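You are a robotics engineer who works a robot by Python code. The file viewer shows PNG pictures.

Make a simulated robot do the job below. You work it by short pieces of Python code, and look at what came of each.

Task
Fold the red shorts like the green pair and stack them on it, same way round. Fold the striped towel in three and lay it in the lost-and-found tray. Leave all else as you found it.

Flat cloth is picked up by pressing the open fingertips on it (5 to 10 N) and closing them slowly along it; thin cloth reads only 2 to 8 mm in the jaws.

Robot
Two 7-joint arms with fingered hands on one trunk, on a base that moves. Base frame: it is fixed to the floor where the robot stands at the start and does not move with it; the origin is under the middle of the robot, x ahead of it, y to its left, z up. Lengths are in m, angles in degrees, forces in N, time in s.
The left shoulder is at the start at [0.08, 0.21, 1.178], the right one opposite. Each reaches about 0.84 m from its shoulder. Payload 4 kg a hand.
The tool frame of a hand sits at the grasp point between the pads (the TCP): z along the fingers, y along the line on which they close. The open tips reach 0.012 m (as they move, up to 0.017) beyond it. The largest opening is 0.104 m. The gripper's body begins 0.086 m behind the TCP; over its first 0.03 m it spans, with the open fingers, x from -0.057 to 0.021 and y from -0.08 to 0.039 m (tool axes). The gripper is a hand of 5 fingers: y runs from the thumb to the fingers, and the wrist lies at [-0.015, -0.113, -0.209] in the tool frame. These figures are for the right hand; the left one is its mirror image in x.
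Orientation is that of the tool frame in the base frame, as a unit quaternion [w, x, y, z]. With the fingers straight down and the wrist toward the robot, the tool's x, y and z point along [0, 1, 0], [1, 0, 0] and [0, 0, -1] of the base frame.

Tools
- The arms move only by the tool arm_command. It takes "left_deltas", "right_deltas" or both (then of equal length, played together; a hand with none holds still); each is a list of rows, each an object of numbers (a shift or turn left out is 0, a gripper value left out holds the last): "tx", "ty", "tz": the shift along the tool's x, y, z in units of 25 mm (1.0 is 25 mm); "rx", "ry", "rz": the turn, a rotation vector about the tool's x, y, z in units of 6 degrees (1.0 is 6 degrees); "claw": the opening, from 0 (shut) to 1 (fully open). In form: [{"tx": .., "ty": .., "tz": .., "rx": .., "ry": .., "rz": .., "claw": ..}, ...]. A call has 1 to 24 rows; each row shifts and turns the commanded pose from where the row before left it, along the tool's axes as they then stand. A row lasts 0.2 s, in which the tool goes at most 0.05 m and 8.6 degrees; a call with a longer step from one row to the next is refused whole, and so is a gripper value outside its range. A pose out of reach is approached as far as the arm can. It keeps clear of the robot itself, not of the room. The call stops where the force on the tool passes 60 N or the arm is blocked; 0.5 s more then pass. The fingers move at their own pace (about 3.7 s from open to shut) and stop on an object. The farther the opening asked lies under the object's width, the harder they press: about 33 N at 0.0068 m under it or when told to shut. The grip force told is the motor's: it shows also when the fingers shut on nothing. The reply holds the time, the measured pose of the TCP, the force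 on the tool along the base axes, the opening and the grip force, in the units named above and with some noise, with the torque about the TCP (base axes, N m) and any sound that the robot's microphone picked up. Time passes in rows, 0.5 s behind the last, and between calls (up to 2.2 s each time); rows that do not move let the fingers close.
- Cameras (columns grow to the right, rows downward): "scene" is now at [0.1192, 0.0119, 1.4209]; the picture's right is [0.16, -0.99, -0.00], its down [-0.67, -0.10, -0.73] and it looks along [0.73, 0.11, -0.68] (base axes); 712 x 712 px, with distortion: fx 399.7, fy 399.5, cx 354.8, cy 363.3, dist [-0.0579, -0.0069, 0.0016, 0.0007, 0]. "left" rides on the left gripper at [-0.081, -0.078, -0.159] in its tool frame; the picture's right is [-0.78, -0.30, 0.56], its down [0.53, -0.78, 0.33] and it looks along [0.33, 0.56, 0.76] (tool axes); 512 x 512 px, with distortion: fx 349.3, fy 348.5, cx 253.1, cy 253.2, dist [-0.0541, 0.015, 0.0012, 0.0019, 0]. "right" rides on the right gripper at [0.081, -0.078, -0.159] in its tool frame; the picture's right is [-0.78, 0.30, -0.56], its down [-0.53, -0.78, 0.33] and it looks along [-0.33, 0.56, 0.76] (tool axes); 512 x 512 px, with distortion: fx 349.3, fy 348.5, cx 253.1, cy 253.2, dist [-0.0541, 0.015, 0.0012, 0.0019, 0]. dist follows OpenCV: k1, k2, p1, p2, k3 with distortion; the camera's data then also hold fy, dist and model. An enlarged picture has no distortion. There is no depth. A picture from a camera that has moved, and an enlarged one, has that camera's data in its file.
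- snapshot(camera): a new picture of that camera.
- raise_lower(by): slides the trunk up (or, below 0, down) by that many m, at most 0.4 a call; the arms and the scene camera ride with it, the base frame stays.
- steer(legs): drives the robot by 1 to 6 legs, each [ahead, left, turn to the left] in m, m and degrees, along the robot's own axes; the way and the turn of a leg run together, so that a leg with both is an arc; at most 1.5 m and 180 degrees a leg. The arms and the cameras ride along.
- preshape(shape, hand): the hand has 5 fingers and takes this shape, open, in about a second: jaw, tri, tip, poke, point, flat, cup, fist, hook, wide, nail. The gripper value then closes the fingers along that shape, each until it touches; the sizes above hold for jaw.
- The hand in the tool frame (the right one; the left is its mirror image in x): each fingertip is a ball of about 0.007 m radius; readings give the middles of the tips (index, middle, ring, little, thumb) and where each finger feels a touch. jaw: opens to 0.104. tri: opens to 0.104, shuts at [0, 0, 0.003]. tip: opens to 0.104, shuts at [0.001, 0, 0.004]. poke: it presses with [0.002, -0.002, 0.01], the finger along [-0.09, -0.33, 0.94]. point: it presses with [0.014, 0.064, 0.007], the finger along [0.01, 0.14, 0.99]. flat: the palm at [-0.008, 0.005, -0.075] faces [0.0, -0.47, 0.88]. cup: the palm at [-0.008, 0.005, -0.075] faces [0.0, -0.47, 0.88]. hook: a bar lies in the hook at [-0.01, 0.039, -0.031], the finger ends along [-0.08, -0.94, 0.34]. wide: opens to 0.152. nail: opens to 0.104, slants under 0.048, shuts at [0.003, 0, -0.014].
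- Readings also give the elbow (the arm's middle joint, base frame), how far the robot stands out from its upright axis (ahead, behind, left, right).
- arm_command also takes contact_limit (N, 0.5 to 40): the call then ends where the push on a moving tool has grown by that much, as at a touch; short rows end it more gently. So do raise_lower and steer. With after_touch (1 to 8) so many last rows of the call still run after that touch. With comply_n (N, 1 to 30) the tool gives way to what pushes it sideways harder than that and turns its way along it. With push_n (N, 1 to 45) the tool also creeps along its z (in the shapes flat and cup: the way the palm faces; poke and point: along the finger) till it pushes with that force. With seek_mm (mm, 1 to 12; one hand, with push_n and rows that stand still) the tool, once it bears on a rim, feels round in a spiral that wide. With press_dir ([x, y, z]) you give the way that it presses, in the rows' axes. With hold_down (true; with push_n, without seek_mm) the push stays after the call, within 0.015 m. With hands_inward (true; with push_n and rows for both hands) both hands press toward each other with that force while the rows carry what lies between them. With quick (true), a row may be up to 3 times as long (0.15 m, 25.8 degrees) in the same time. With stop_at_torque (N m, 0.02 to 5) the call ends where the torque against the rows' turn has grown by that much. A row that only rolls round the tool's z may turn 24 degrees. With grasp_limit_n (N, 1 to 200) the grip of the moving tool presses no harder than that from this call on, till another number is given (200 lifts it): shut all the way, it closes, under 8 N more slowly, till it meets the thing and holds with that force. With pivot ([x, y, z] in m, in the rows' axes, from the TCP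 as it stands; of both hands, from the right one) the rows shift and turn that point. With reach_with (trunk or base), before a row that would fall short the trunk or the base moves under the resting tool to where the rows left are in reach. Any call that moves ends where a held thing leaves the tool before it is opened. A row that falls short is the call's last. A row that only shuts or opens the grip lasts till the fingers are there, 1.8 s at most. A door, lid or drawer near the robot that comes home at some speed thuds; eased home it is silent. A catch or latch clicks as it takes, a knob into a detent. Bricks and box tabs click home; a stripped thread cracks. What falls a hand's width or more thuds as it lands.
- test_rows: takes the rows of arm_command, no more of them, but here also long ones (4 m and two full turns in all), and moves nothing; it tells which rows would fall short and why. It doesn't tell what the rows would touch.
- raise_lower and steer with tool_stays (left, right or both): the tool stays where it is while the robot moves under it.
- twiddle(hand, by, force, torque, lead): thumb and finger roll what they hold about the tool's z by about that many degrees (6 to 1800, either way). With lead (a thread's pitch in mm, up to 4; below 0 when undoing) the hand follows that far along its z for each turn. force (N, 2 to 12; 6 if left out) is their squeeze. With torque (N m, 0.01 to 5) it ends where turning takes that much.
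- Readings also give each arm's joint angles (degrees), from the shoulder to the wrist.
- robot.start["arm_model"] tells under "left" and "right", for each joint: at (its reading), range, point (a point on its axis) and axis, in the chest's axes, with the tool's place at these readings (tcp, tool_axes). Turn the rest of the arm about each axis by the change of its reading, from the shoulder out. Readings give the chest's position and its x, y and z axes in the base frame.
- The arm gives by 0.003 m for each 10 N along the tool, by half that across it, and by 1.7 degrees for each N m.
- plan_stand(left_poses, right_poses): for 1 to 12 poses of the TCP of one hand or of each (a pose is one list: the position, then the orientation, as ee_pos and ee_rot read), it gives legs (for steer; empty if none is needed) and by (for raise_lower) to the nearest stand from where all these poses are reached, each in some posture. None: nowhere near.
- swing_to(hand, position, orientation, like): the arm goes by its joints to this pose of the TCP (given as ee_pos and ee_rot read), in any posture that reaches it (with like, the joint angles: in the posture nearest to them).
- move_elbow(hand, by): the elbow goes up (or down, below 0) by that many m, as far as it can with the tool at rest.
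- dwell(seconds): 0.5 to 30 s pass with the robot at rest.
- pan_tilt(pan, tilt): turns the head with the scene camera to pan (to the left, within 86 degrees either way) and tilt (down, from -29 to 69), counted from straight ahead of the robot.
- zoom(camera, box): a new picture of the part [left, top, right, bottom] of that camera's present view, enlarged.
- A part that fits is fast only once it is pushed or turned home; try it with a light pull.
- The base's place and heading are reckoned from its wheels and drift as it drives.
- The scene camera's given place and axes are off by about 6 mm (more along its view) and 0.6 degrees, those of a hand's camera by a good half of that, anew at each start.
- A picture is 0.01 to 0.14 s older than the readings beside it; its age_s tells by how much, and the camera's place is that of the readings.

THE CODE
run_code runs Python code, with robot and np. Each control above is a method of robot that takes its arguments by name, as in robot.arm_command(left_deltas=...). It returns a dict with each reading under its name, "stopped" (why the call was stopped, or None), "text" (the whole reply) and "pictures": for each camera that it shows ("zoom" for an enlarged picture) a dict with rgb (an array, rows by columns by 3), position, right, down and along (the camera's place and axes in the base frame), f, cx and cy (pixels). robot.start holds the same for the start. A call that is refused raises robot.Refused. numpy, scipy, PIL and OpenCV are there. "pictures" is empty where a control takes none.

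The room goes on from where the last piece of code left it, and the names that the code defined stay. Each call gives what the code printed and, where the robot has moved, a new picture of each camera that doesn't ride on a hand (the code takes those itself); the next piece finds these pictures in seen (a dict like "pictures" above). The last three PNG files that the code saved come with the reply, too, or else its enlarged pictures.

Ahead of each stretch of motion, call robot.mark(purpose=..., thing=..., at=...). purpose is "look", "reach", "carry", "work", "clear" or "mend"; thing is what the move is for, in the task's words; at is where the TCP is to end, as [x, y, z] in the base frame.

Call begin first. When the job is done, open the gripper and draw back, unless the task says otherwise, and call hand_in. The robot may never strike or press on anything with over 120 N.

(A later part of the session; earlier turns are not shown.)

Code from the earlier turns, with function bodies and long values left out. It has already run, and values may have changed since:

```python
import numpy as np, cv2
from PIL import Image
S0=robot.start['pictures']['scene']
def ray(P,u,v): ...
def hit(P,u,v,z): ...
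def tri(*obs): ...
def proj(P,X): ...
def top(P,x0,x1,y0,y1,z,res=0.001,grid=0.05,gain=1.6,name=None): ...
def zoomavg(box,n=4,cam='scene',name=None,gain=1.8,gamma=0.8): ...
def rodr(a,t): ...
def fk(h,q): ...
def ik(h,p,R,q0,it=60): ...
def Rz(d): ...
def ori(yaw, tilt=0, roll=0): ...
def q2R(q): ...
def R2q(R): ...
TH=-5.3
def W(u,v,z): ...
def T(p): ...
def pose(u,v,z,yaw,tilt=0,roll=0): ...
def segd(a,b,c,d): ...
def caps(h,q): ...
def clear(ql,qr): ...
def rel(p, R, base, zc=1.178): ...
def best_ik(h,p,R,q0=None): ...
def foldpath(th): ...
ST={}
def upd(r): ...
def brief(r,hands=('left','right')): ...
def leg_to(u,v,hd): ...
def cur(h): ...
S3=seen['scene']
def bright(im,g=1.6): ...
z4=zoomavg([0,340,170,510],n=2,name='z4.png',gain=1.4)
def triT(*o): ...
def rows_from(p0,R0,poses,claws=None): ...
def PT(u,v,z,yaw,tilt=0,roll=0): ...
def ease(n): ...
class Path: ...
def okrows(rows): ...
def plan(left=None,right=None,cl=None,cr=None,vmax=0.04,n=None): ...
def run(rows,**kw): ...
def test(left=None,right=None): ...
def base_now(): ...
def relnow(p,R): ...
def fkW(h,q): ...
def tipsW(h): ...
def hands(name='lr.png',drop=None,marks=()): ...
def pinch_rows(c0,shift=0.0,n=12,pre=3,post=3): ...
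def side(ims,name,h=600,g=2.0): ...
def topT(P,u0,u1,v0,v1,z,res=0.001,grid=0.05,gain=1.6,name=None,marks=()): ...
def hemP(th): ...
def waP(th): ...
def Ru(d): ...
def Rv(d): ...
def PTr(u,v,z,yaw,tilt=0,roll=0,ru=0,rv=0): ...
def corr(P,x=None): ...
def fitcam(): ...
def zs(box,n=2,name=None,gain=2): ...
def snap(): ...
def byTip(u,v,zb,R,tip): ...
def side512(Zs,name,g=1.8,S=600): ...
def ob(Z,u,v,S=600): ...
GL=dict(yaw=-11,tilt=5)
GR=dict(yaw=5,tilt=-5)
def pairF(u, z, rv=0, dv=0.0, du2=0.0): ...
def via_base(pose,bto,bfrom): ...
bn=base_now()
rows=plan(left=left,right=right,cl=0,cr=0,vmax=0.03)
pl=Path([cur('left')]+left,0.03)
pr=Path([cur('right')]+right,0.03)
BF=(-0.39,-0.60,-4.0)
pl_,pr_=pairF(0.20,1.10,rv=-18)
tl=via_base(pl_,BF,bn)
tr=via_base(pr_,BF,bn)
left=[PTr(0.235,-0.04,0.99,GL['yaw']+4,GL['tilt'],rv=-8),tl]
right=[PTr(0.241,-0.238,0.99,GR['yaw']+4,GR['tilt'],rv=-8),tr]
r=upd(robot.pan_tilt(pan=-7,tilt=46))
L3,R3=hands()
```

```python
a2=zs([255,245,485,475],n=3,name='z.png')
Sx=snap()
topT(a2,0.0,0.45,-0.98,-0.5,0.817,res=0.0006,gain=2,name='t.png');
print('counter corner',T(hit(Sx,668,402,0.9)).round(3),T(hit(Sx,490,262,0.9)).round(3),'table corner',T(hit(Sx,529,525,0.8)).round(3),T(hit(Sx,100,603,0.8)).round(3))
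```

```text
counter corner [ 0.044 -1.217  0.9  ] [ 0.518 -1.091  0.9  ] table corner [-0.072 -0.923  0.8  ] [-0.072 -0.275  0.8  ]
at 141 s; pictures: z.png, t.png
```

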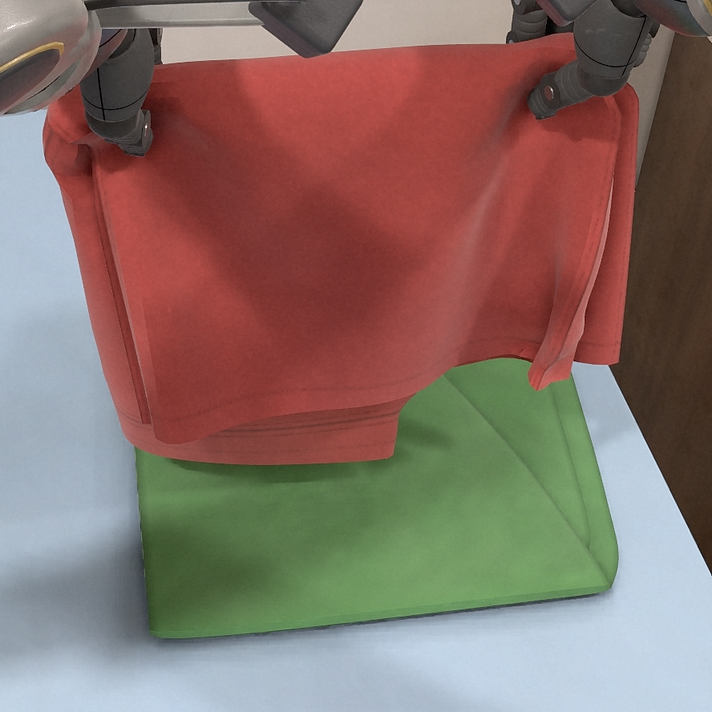

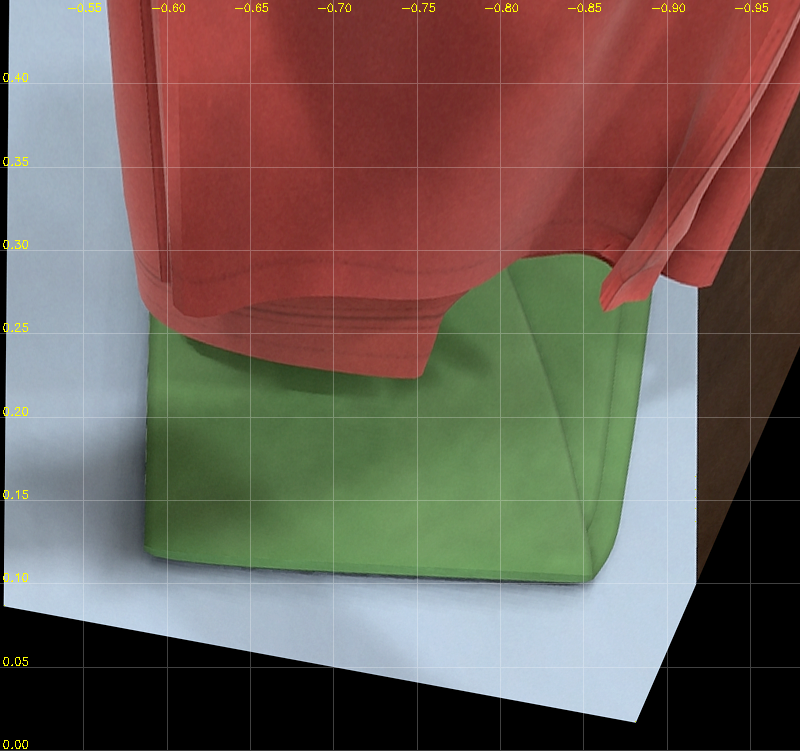

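```python
print('near leg outer',triT((a2,535,388),(R3,(940-768)/1.5,694/1.5)))
print('far leg outer',triT((a2,618,362),(R3,(1035-768)/1.5,715/1.5)))
print('near leg inner',triT((a2,165,442),(L3,622/1.5,703/1.5)))
for z in (0.84,0.85,0.86,0.87,0.88):print(z,T(hit(a2,392,457,z)).round(3),T(hit(a2,128,442,z)).round(3))
```

```text
near leg outer ([0.1636, -0.8124, 0.9326], [0.0003, 0.0003])
far leg outer ([0.176, -0.865, 0.9309], [0.0005, 0.0005])
near leg inner ([0.1584, -0.6094, 0.9351], [0.0009, 0.0009])
0.84 [ 0.205 -0.747  0.84 ] [ 0.247 -0.587  0.84 ]
0.85 [ 0.197 -0.744  0.85 ] [ 0.238 -0.587  0.85 ]
0.86 [ 0.189 -0.742  0.86 ] [ 0.229 -0.587  0.86 ]
0.87 [ 0.18  -0.739  0.87 ] [ 0.22  -0.588  0.87 ]
0.88 [ 0.172 -0.737  0.88 ] [ 0.211 -0.588  0.88 ]
at 141 s; pictures: none, as the robot has not moved
```

```python
wp=[(0.385,1.088,-30),(0.377,1.052,-36),(0.338,0.99,-40),(0.29,0.962,-40),(0.23,0.92,-40),(0.178,0.876,-40),(0.150,0.853,-40)]
PP=[pairF(u,z,rv,dv=0.006,du2=0.001) for u,z,rv in wp]
test(left=[p[0] for p in PP],right=[p[1] for p in PP])
r=run(plan(left=[PP[0][0]],right=[PP[0][1]],cl=0,cr=0,vmax=0.035));brief(r)
L3,R3=hands()
a2=zs([255,215,485,445],n=2,name='z.png')
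```

```text
every row is in reach
left fingertips at the last pose, as now bent (base frame): [[0.707, -0.791, 0.858], [0.711, -0.773, 0.857], [0.71, -0.756, 0.86], [0.707, -0.74, 0.869], [0.693, -0.783, 0.849]]
right fingertips at the last pose, as now bent (base frame): [[0.684, -0.973, 0.859], [0.681, -0.989, 0.857], [0.676, -1.006, 0.856], [0.668, -1.021, 0.866], [0.667, -0.974, 0.85]]
t 143.6 stopped: None base [0.169, -0.6987, -8.9] chest z 1.1777
  left T [0.3892, -0.6203, 1.0882] F [-2.8, -3.2, -3.6] w 0.0051 g 32.7 q [7.6, 83.7, -67.2, 54.2, 28.2, -51.2, 44.7] elb [0.0, -0.34, 1.14]
  right T [0.3805, -0.8183, 1.0885] F [1.0, 2.9, -0.6] w 0.0046 g 32.6 q [21.3, 70.2, -38.0, 60.0, 35.8, -51.4, 7.1] elb [-0.07, -0.93, 1.06]
  > left joints allow a turn about the tool's z of: [70.0, -70.0]
  > right joints allow a turn about the tool's z of: [100.0, -60.0]
at 144 s; pictures: scene, lr.png, z.png
```

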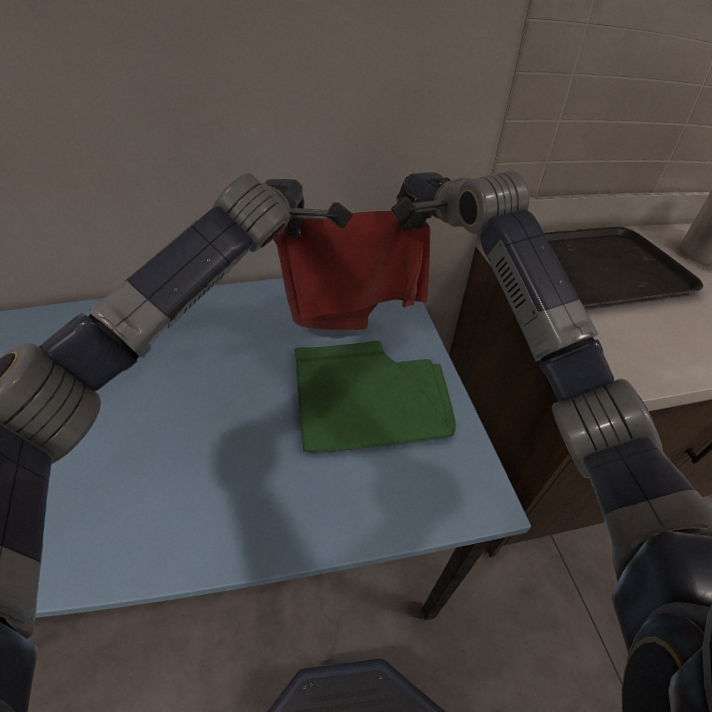

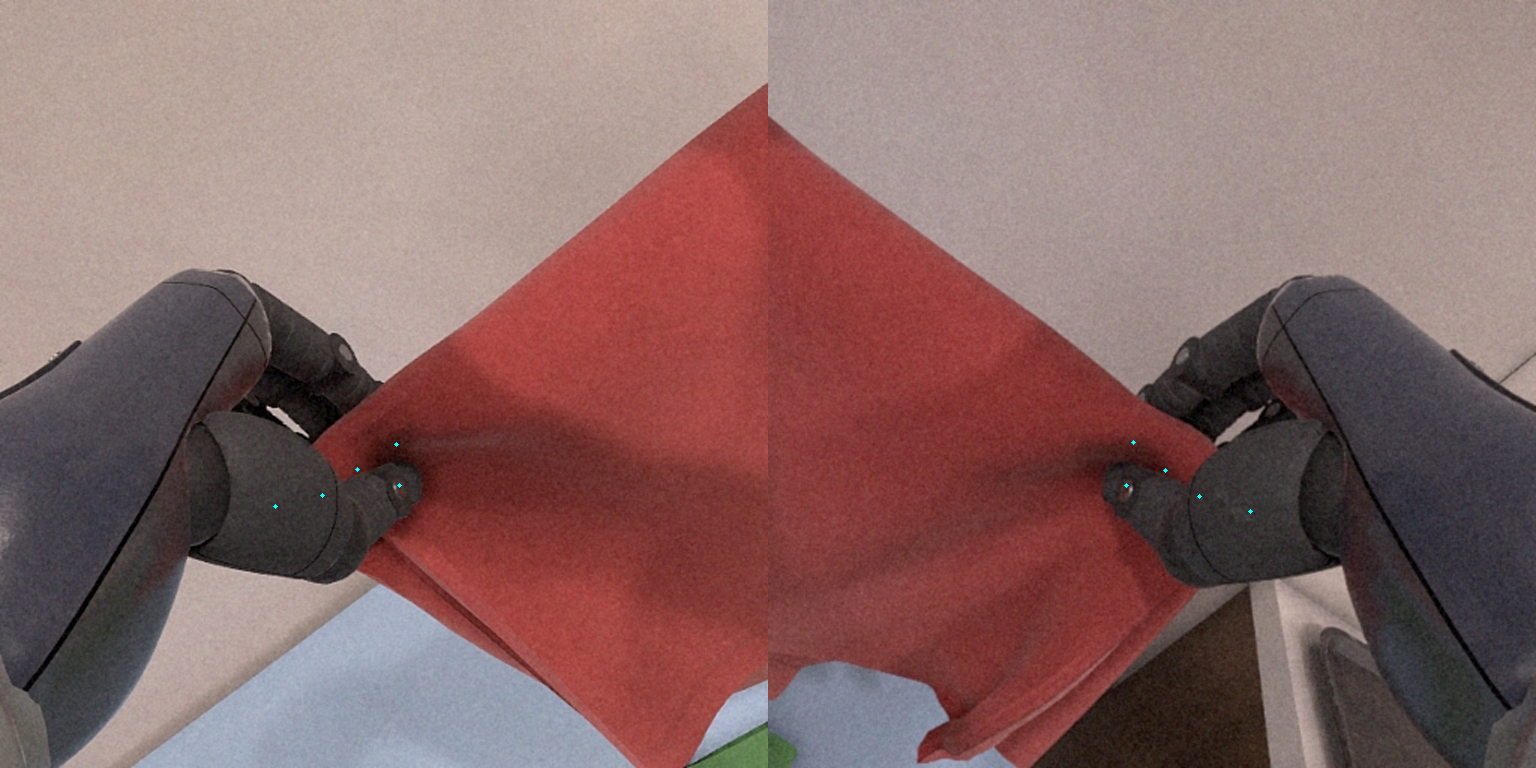

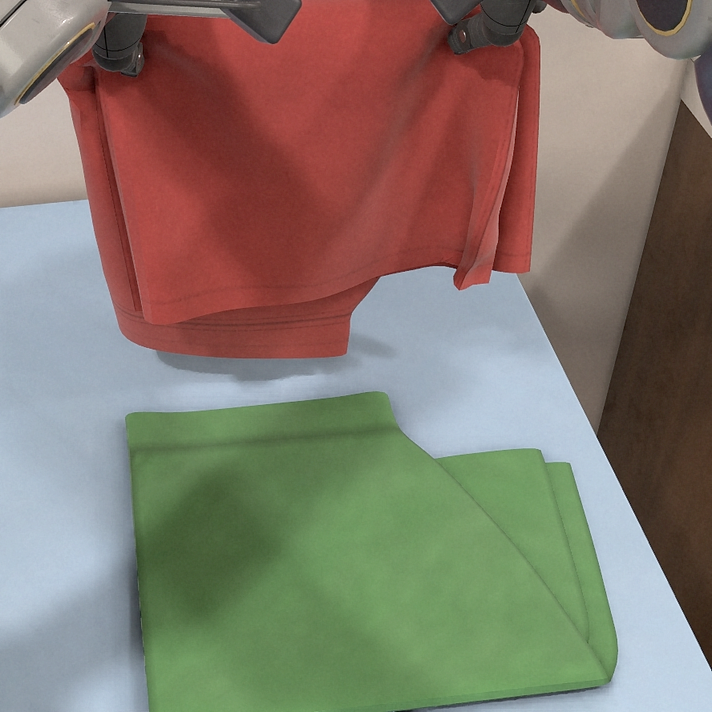

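```python
print('near leg outer',triT((a2,457,288),(R3,(920-768)/1.5,762/1.5)))
for z in (0.84,0.85,0.86):print(z,T(hit(a2,346,353,z)).round(3),T(hit(a2,122,338,z)).round(3))
GREEN={n:T(hit(a2,u,v,z)).round(3) for n,(u,v,z) in dict(FL=(128,413,0.82),BR=(385,392,0.82),NR=(612,682,0.815),hemUp=(540,449,0.811),hemLow=(570,463,0.805)).items()};print(GREEN)
GS0=zs([280,320,470,510],n=3)
```

```text
near leg outer ([0.3407, -0.8195, 0.9313], [0.0022, 0.0022])
0.84 [ 0.394 -0.757  0.84 ] [ 0.44  -0.597  0.84 ]
0.85 [ 0.383 -0.754  0.85 ] [ 0.428 -0.598  0.85 ]
0.86 [ 0.371 -0.752  0.86 ] [ 0.416 -0.598  0.86 ]
{'FL': array([ 0.38 , -0.595,  0.82 ]), 'BR': array([ 0.369, -0.781,  0.82 ]), 'NR': array([ 0.103, -0.857,  0.815]), 'hemUp': array([ 0.301, -0.878,  0.811]), 'hemLow': array([ 0.289, -0.897,  0.805])}
at 144 s; pictures: 341_zoom.png, 342_zoom.png, 343_zoom.png
```

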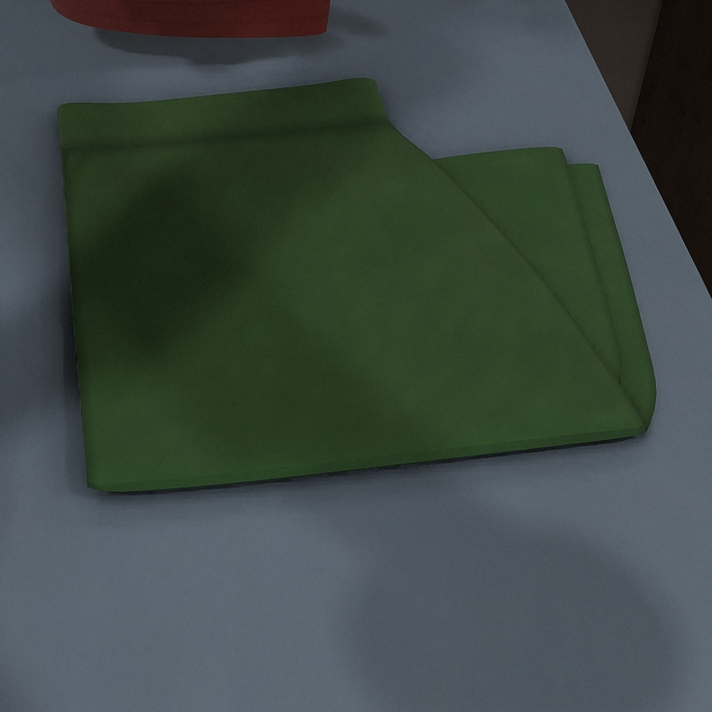

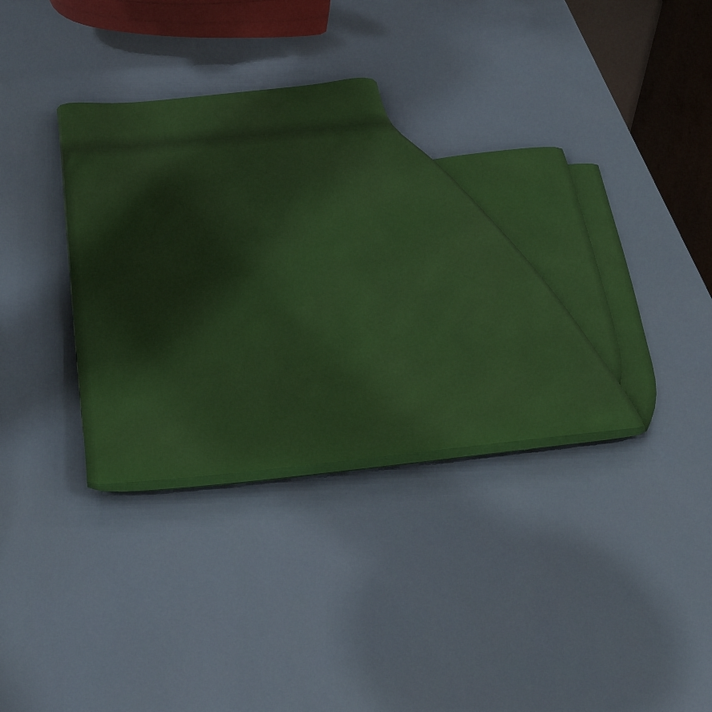

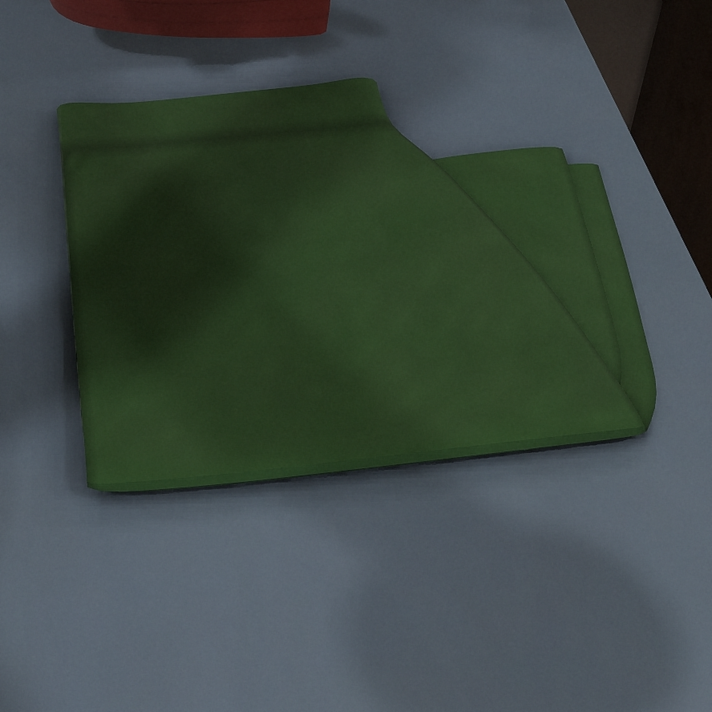

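```python
wp=[(0.372,1.052,-36),(0.342,0.987,-40),(0.29,0.955,-40),(0.24,0.922,-40)]
PP=[pairF(u,z,rv,dv=0.003,du2=0.001) for u,z,rv in wp]
r=run(plan(left=[p[0] for p in PP],right=[p[1] for p in PP],cl=0,cr=0,vmax=0.022));brief(r)
L3,R3=hands()
a2=zs([265,285,475,495],n=2,name='z.png')
```

```text
t 147.2 stopped: None base [0.169, -0.6987, -8.9] chest z 1.1768
  left T [0.2442, -0.6221, 0.9218] F [-1.5, -2.4, -0.2] w 0.0046 g 33.2 q [22.6, 49.2, -83.0, 88.3, -21.7, -56.6, 72.0] elb [-0.08, -0.29, 0.98]
  right T [0.2352, -0.8206, 0.9221] F [0.4, 3.4, -0.1] w 0.0043 g 33.4 q [43.9, 22.0, -47.2, 94.8, 24.0, -32.5, -6.2] elb [-0.26, -0.88, 0.89]
  > left joints allow a turn about the tool's z of: [350.0, -150.0]
  > right joints allow a turn about the tool's z of: [230.0, -220.0]
at 147 s; pictures: scene, lr.png, z.png
```

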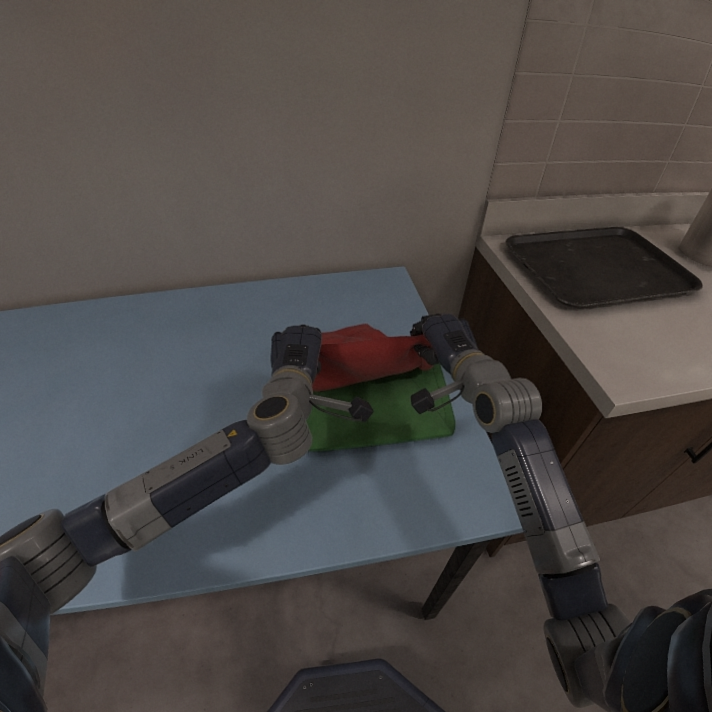

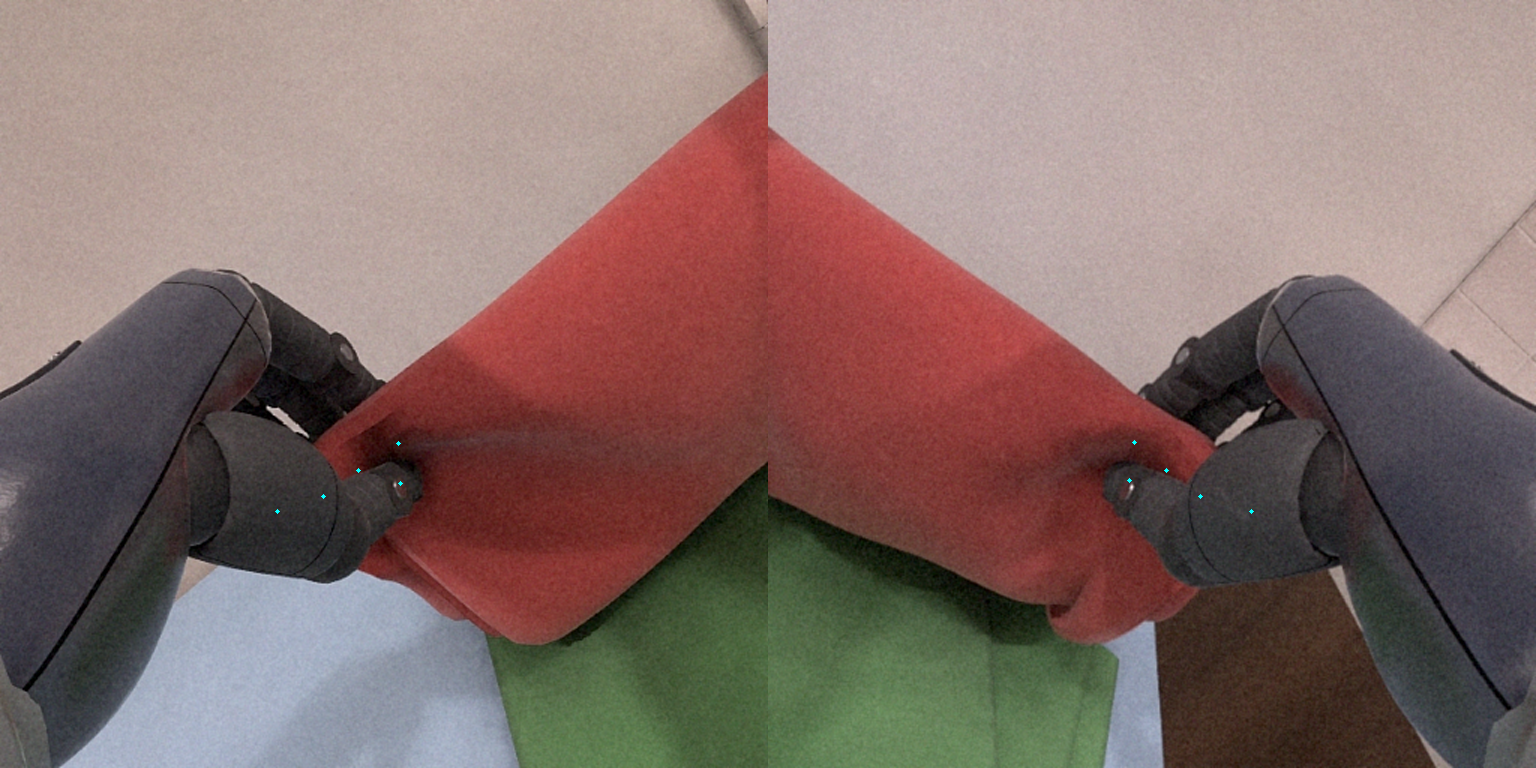

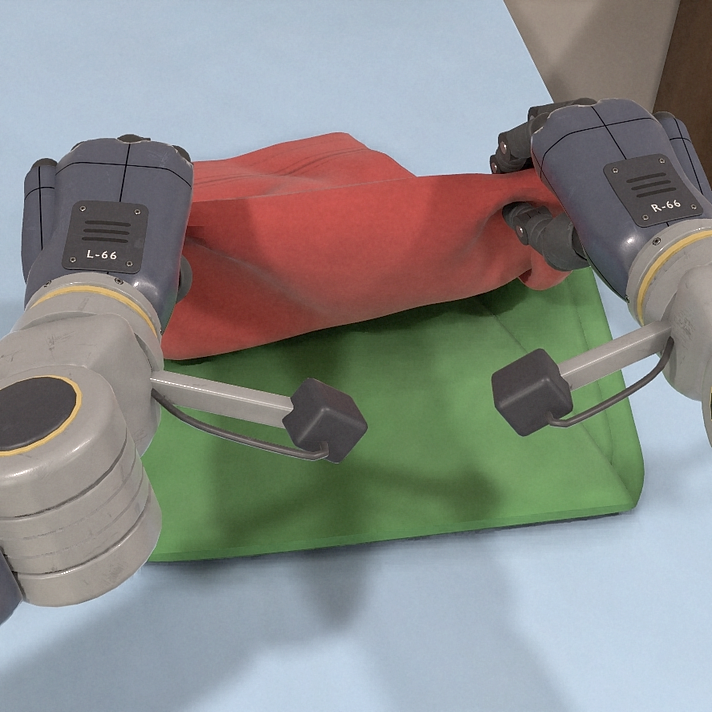

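```python
wp=[(0.195,0.888,-40),(0.165,0.864,-40),(0.15,0.853,-40)]
PP=[pairF(u,z,rv,dv=0.003,du2=0.001) for u,z,rv in wp]
rows=plan(left=[p[0] for p in PP],right=[p[1] for p in PP],cl=0,cr=0,vmax=0.018)
print(robot.test_rows(**rows)['text'][:120])
r=run(rows);brief(r)
L3,R3=hands()
a2=zs([265,295,475,505],n=2,name='z.png')
```

```text
every row is in reach
left fingertips at the last pose, as now bent (base frame): [[0.709, -0.795, 0.857], [0.712, -0.77
t 149.3 stopped: None base [0.169, -0.6987, -8.9] chest z 1.1777
  left T [0.1547, -0.6232, 0.8527] F [-3.5, -1.8, 0.4] w 0.0046 g 33.3 q [32.5, 33.9, -97.9, 94.7, -41.0, -60.4, 79.7] elb [-0.15, -0.28, 0.93]
  right T [0.146, -0.8221, 0.8535] F [3.2, 3.1, 0.7] w 0.0043 g 33.3 q [63.3, -6.6, -47.8, 102.3, 47.7, -34.0, -53.2] elb [-0.35, -0.76, 0.88]
  > left joints allow a turn about the tool's z of: [340.0, -190.0]
  > right joints allow a turn about the tool's z of: [70.0, -290.0]
at 149 s; pictures: scene, lr.png, z.png
```

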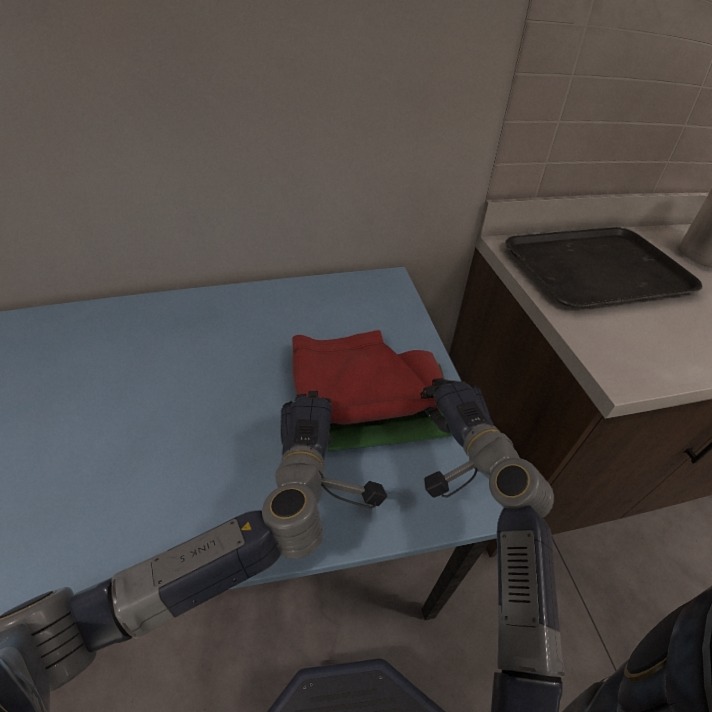

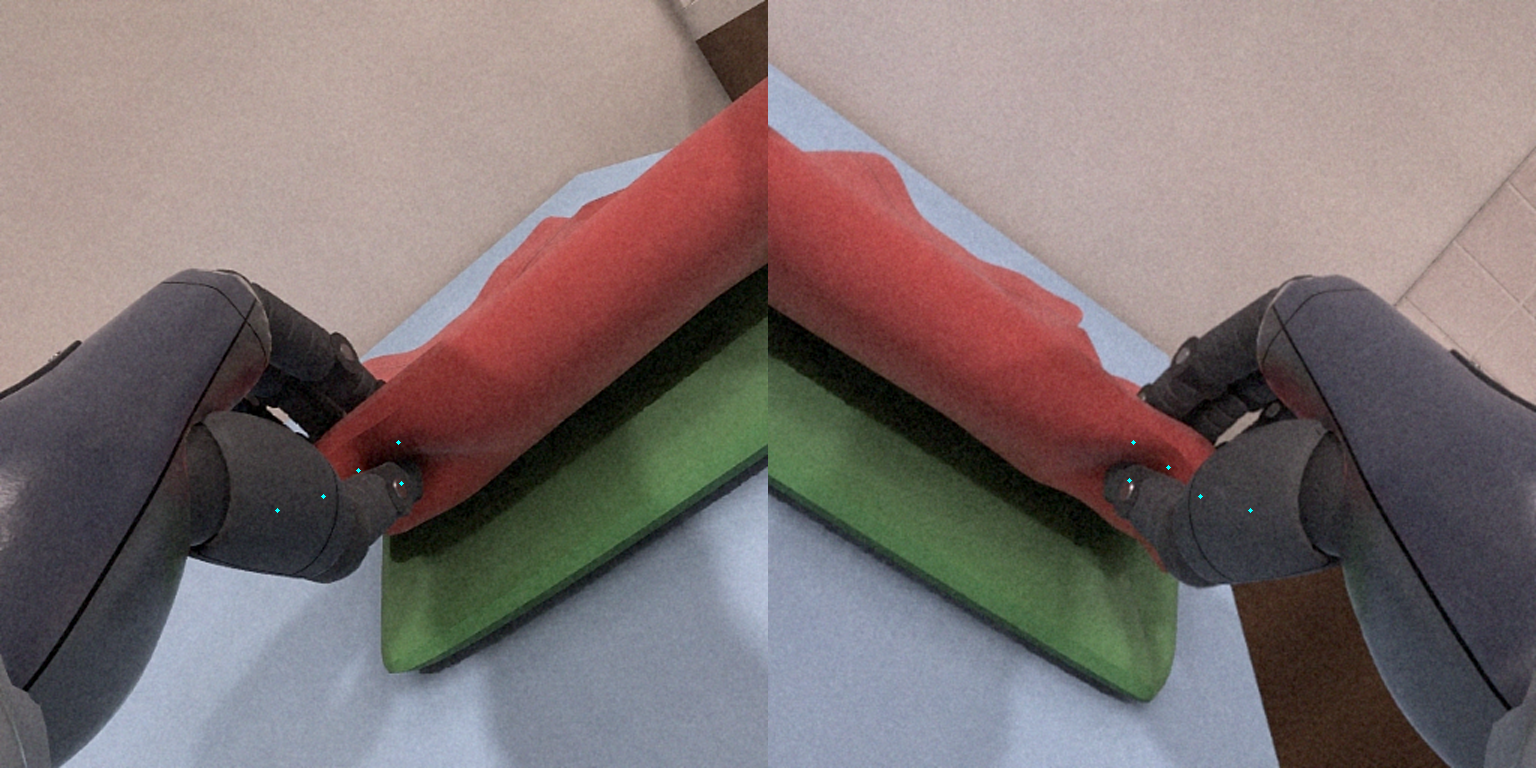

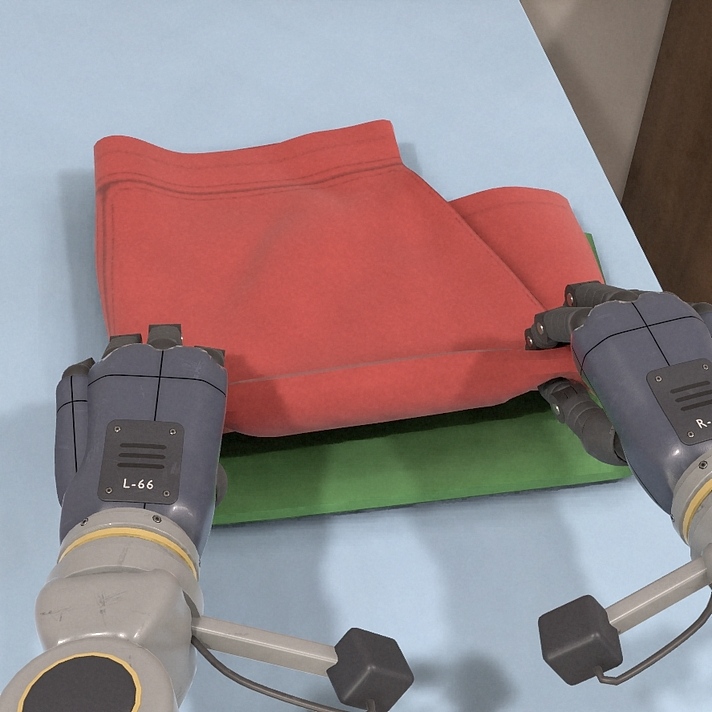

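```python
Image.fromarray(np.hstack([topT(GS0,0.04,0.46,-0.96,-0.52,0.817,res=0.0006,gain=2.2),topT(a2,0.04,0.46,-0.96,-0.52,0.84,res=0.0006,gain=2)])).save('t.png')
b2=zoomavg([260,100,512,352],n=3,cam='left');b3=zoomavg([0,70,280,350],n=3,cam='right')
side512([b2,b3],'z.png',g=1.6,S=700)
```

```text
at 149 s; pictures: t.png, z.png
```

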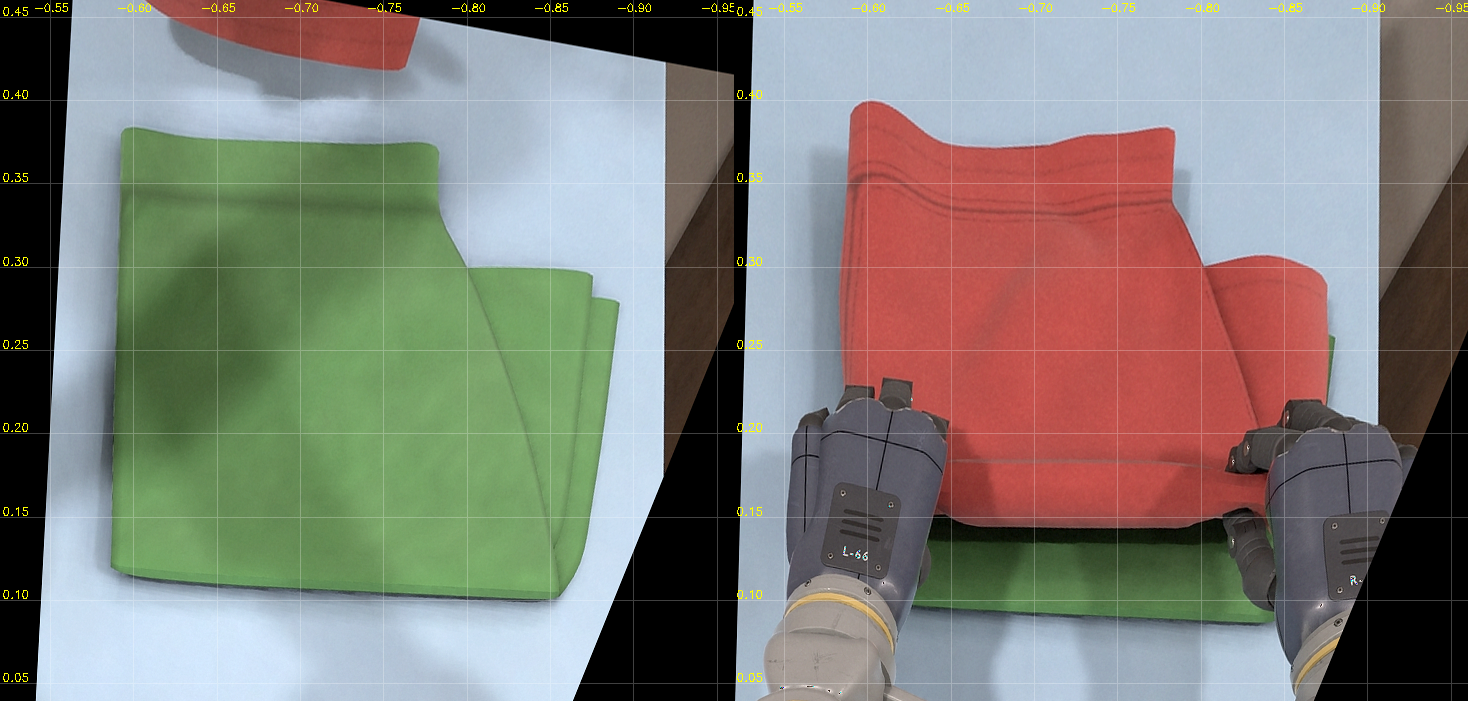

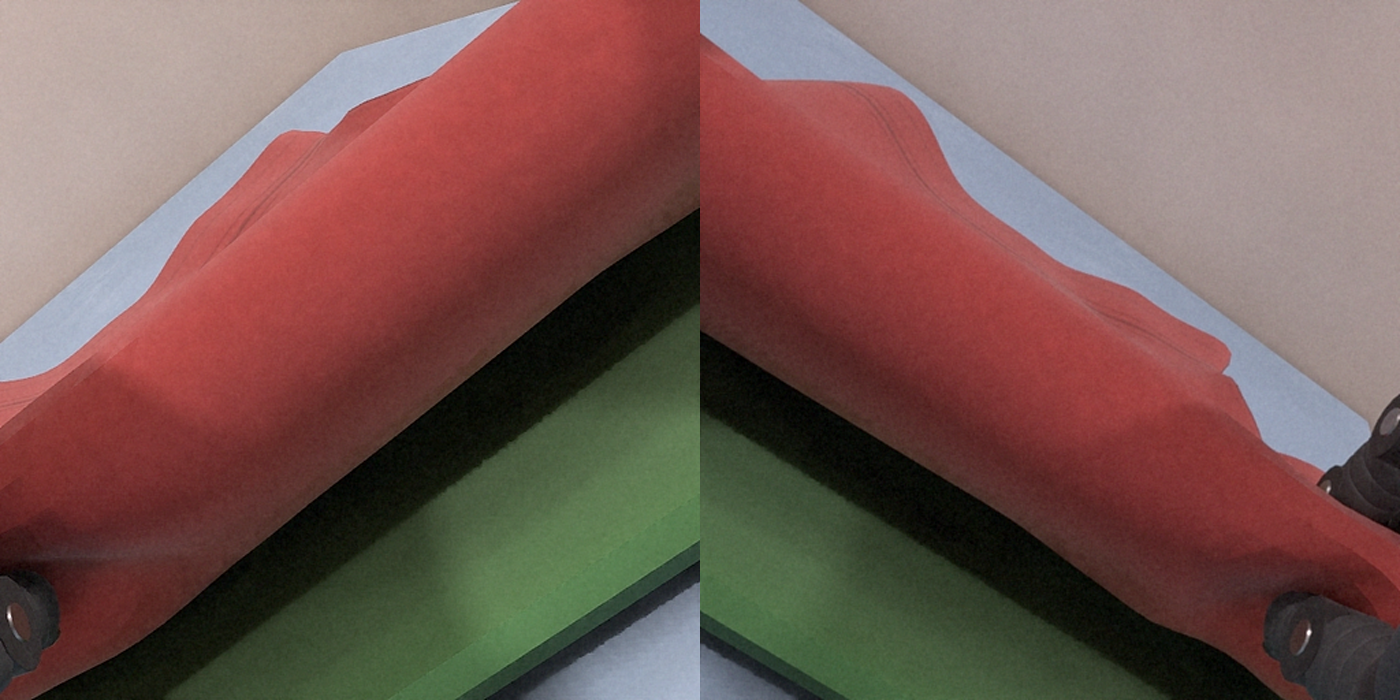

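```python
PP=pairF(0.137,0.848,-42,dv=0.003,du2=0.001)
r=run(plan(left=[PP[0]],right=[PP[1]],cl=0,cr=0,vmax=0.01));brief(r)
robot.mark(purpose='clear',thing='red shorts on the green pair',at=W(0.05,-0.62,0.92).tolist())
P1=pairF(0.134,0.853,-42,dv=0.003,du2=0.001)
r=run(plan(left=[P1[0]],right=[P1[1]],cl=0.3,cr=0.3,n=6));
P2=pairF(0.085,0.866,-38,dv=0.003);P3=pairF(0.06,0.93,-15,dv=0.003)
rows=plan(left=[P2[0],P3[0]],right=[P2[1],P3[1]],cl=0.3,cr=0.3,vmax=0.02)
print(robot.test_rows(**rows)['text'][:200])
r=run(rows);brief(r)
L3,R3=hands()
a2=zs([265,295,475,505],n=2,name='z.png')
```

```text
t 150.3 stopped: None base [0.169, -0.6987, -8.9] chest z 1.1781
  left T [0.1416, -0.6229, 0.8475] F [0.5, -1.0, -0.6] w 0.0046 g 32.7 q [35.2, 31.9, -102.2, 95.0, -46.7, -60.9, 82.4] elb [-0.16, -0.28, 0.93]
  right T [0.1327, -0.821, 0.8478] F [2.5, 3.0, 1.1] w 0.0043 g 33.1 q [66.1, -12.2, -45.7, 102.8, 55.6, -35.8, -66.4] elb [-0.36, -0.73, 0.89]
  > left joints allow a turn about the tool's z of: [340.0, -220.0]
  > right joints allow a turn about the tool's z of: [70.0, -300.0]
every row is in reach
left fingertips at the last pose, as now bent (base frame): [[0.627, -0.789, 0.932], [0.632, -0.772, 0.931], [0.636, -0.756, 0.934], [0.639, -0.742, 0.946], [0.585, -0.77, 0.92]]
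t 154.8 stopped: None base [0.169, -0.6987, -8.9] chest z 1.1779
  left T [0.063, -0.6239, 0.9309] F [-0.9, -1.2, -3.1] w 0.0332 g 0.0 q [17.1, 37.2, -72.3, 116.6, -3.8, -93.2, 54.2] elb [-0.12, -0.32, 0.94]
  right T [0.0562, -0.8215, 0.9304] F [0.7, 1.5, 0.5] w 0.0327 g 0.0 q [65.2, 13.6, -56.8, 126.6, 24.4, -81.6, -3.4] elb [-0.31, -0.86, 0.88]
  > left joints allow a turn about the tool's z of: [240.0, -180.0]
  > right joints allow a turn about the tool's z of: [70.0, -220.0]
at 155 s; pictures: scene, lr.png, z.png
```

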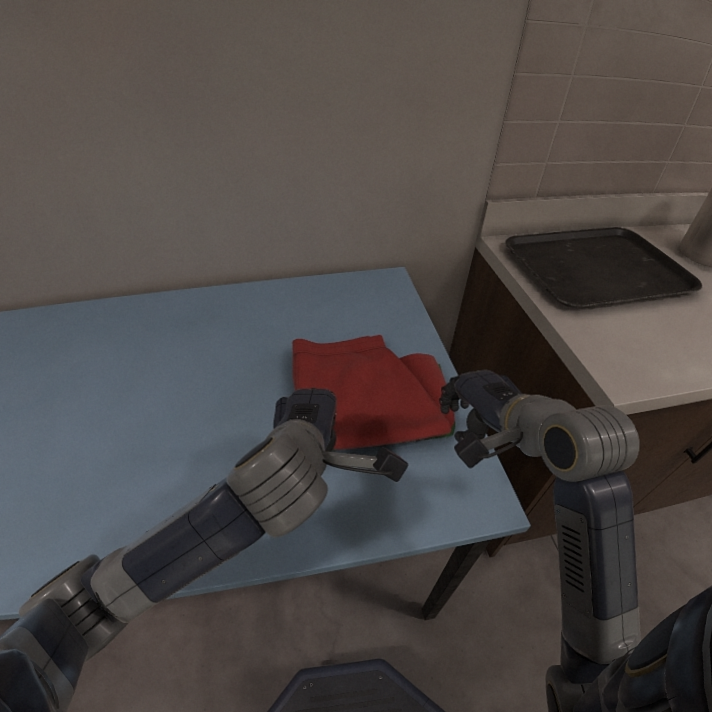

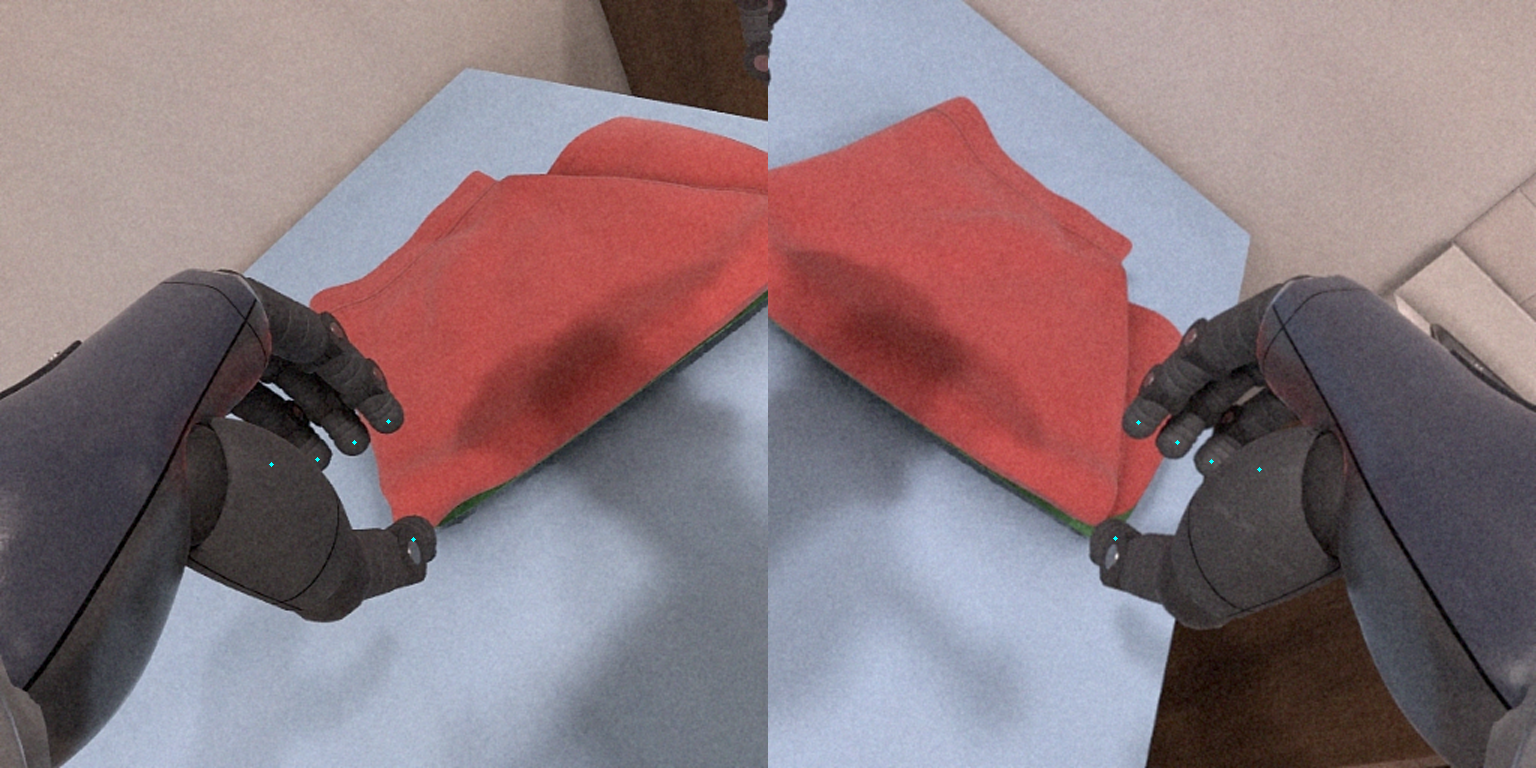

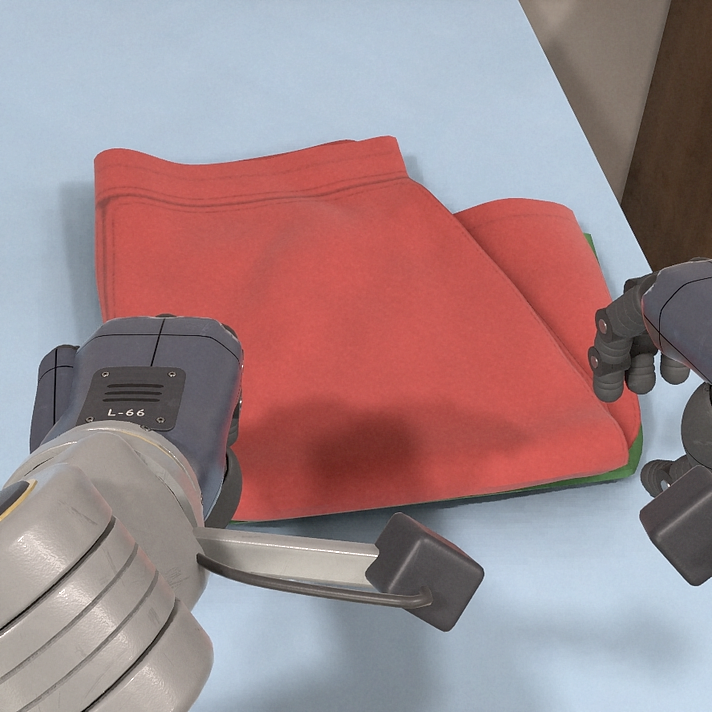

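```python
print('band left',triT((a2,104,152),(L3,315/1.5,295/1.5),(R3,(960-768)/1.5,97/1.5)))
print('band right',triT((a2,395,137),(L3,478/1.5,172/1.5),(R3,(1131-768)/1.5,243/1.5)))
print('hem corner',triT((a2,574,210),(L3,620/1.5,118/1.5),(R3,(1175-768)/1.5,330/1.5)))
S0c=corr(S0);S3c=corr(S3)
print('left wall',[T(hit(S0c,u,v,0)).round(2) for u,v in((192,437),(140,510),(97,572))],'leg',T(hit(S0c,180,537,0)).round(2),'table corner',T(hit(S0c,52,391,0.8)).round(2))
print('tray',[T(hit(S3c,u,v,z)).round(3) for u,v,z in((19,347,0.8),(192,346,0.8),(5,329,0.86),(196,329,0.86),(78,222,0.86),(228,220,0.86))])
print('tray tri',triT((S3c,5,329),(S0c,202,290)),triT((S3c,78,222),(S0c,257,236)),triT((S3c,228,220),(S0c,366,247)))
topT(corr(z4),-0.05,0.33,0.35,0.8,0.82,res=0.0006,gain=1.6,name='t.png');
```

```text
band left ([0.3674, -0.5993, 0.853], [0.0033, 0.0069, 0.0051])
band right ([0.3599, -0.7832, 0.8424], [0.0017, 0.0027, 0.0022])
hem corner ([0.2388, -0.8478, 0.8739], [0.0127, 0.0064, 0.0108])
left wall [array([0.38, 1.09, 0.  ]), array([0.01, 1.1 , 0.  ]), array([-0.24,  1.1 ,  0.  ])] leg [-0.04  0.89  0.  ] table corner [-0.09  0.92  0.8 ]
tray [array([0.295, 0.753, 0.8  ]), array([0.3  , 0.382, 0.8  ]), array([0.292, 0.74 , 0.86 ]), array([0.292, 0.353, 0.86 ]), array([0.641, 0.744, 0.86 ]), array([0.637, 0.365, 0.86 ])]
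tray tri ([0.293, 0.7411, 0.8592], [0.0001, 0.0001]) ([0.6348, 0.7385, 0.8631], [0.0013, 0.0013]) ([0.6346, 0.3663, 0.8638], [0.0031, 0.0031])
at 155 s; pictures: t.png
```

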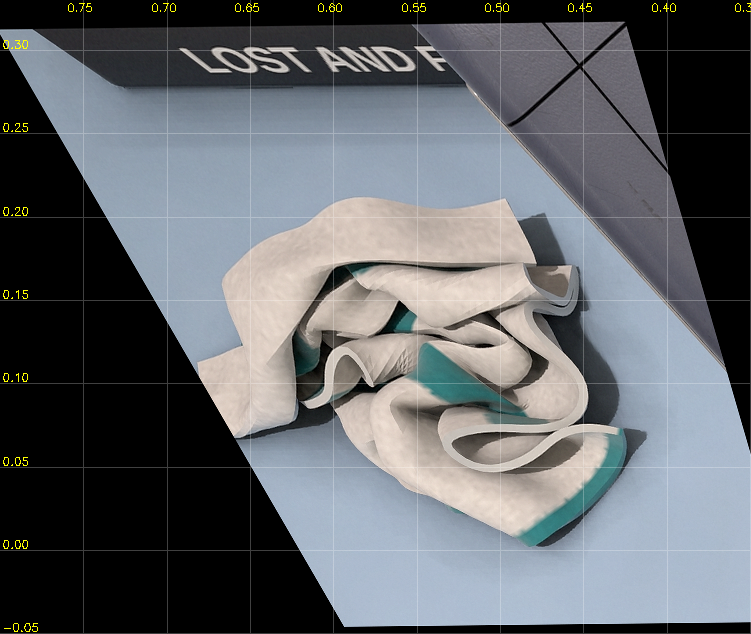

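```python
b1=zs([385,335,465,415],n=3)
b2=zoomavg([340,20,512,192],n=3,cam='left');b3=zoomavg([200,150,320,270],n=3,cam='right')
side512([b1,b2,b3],'z.png',g=1.7)
```

```text
at 155 s; pictures: z.png
```

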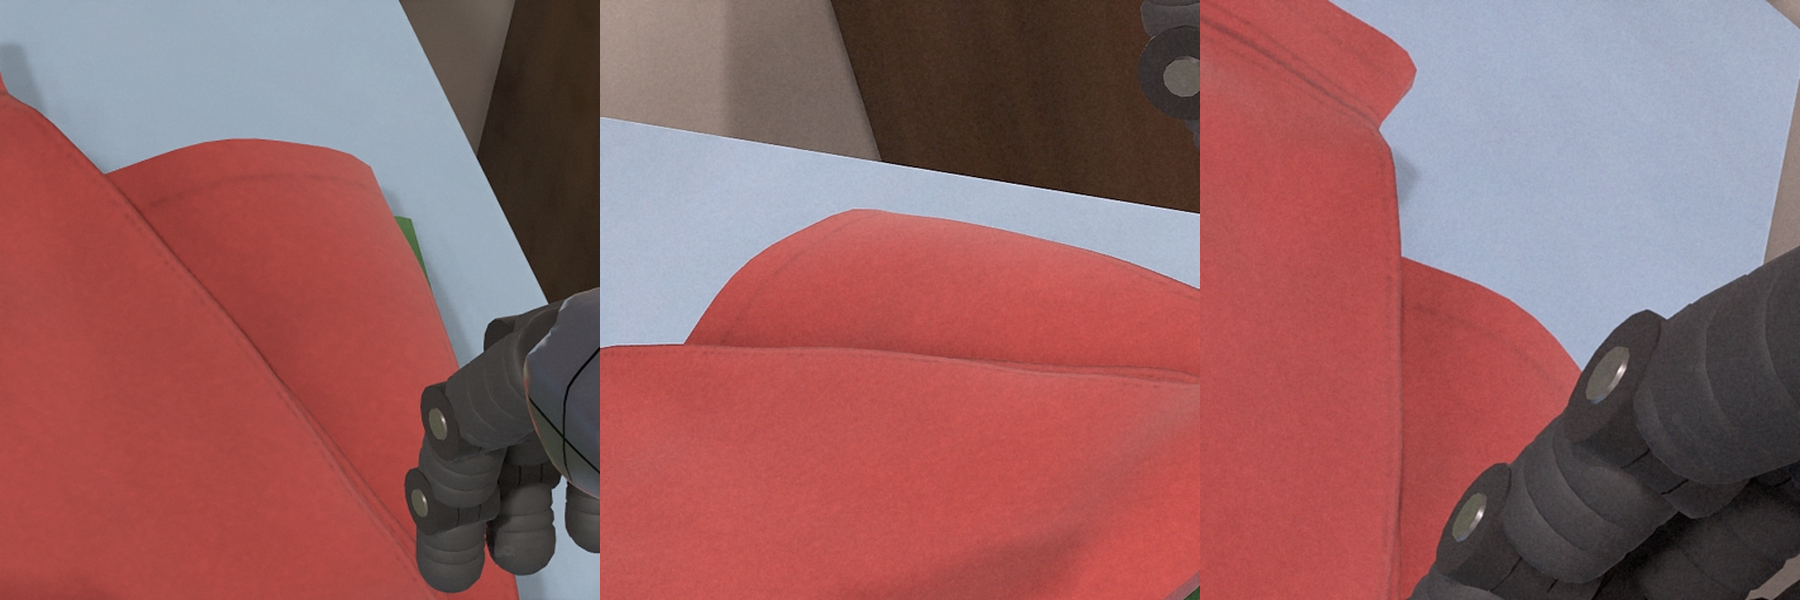

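```python
print(triT(ob(b1,370,166),ob(b2,862,210)),triT(ob(b1,245,140),ob(b3,1520,303)),triT(ob(b1,245,140),ob(b2,750,260)),triT(ob(b1,104,175),ob(b3,1402,257)))
Image.fromarray(np.hstack([np.vstack([topT(Z,0.18,0.36,-0.92,-0.76,z,res=0.0005,gain=g,grid=0.02) for z in (0.835,0.85)]) for Z,g in((b1,2.1),(b2,1.5),(b3,1.5))])).save('t.png')
```

```text
([0.2835, -0.8787, 0.8351], [0.0001, 0.0001]) ([0.2782, -0.8349, 0.8552], [0.0037, 0.0037]) ([0.2908, -0.8428, 0.8448], [0.0003, 0.0003]) ([0.2975, -0.8057, 0.831], [0.0, 0.0])
at 155 s; pictures: t.png
```

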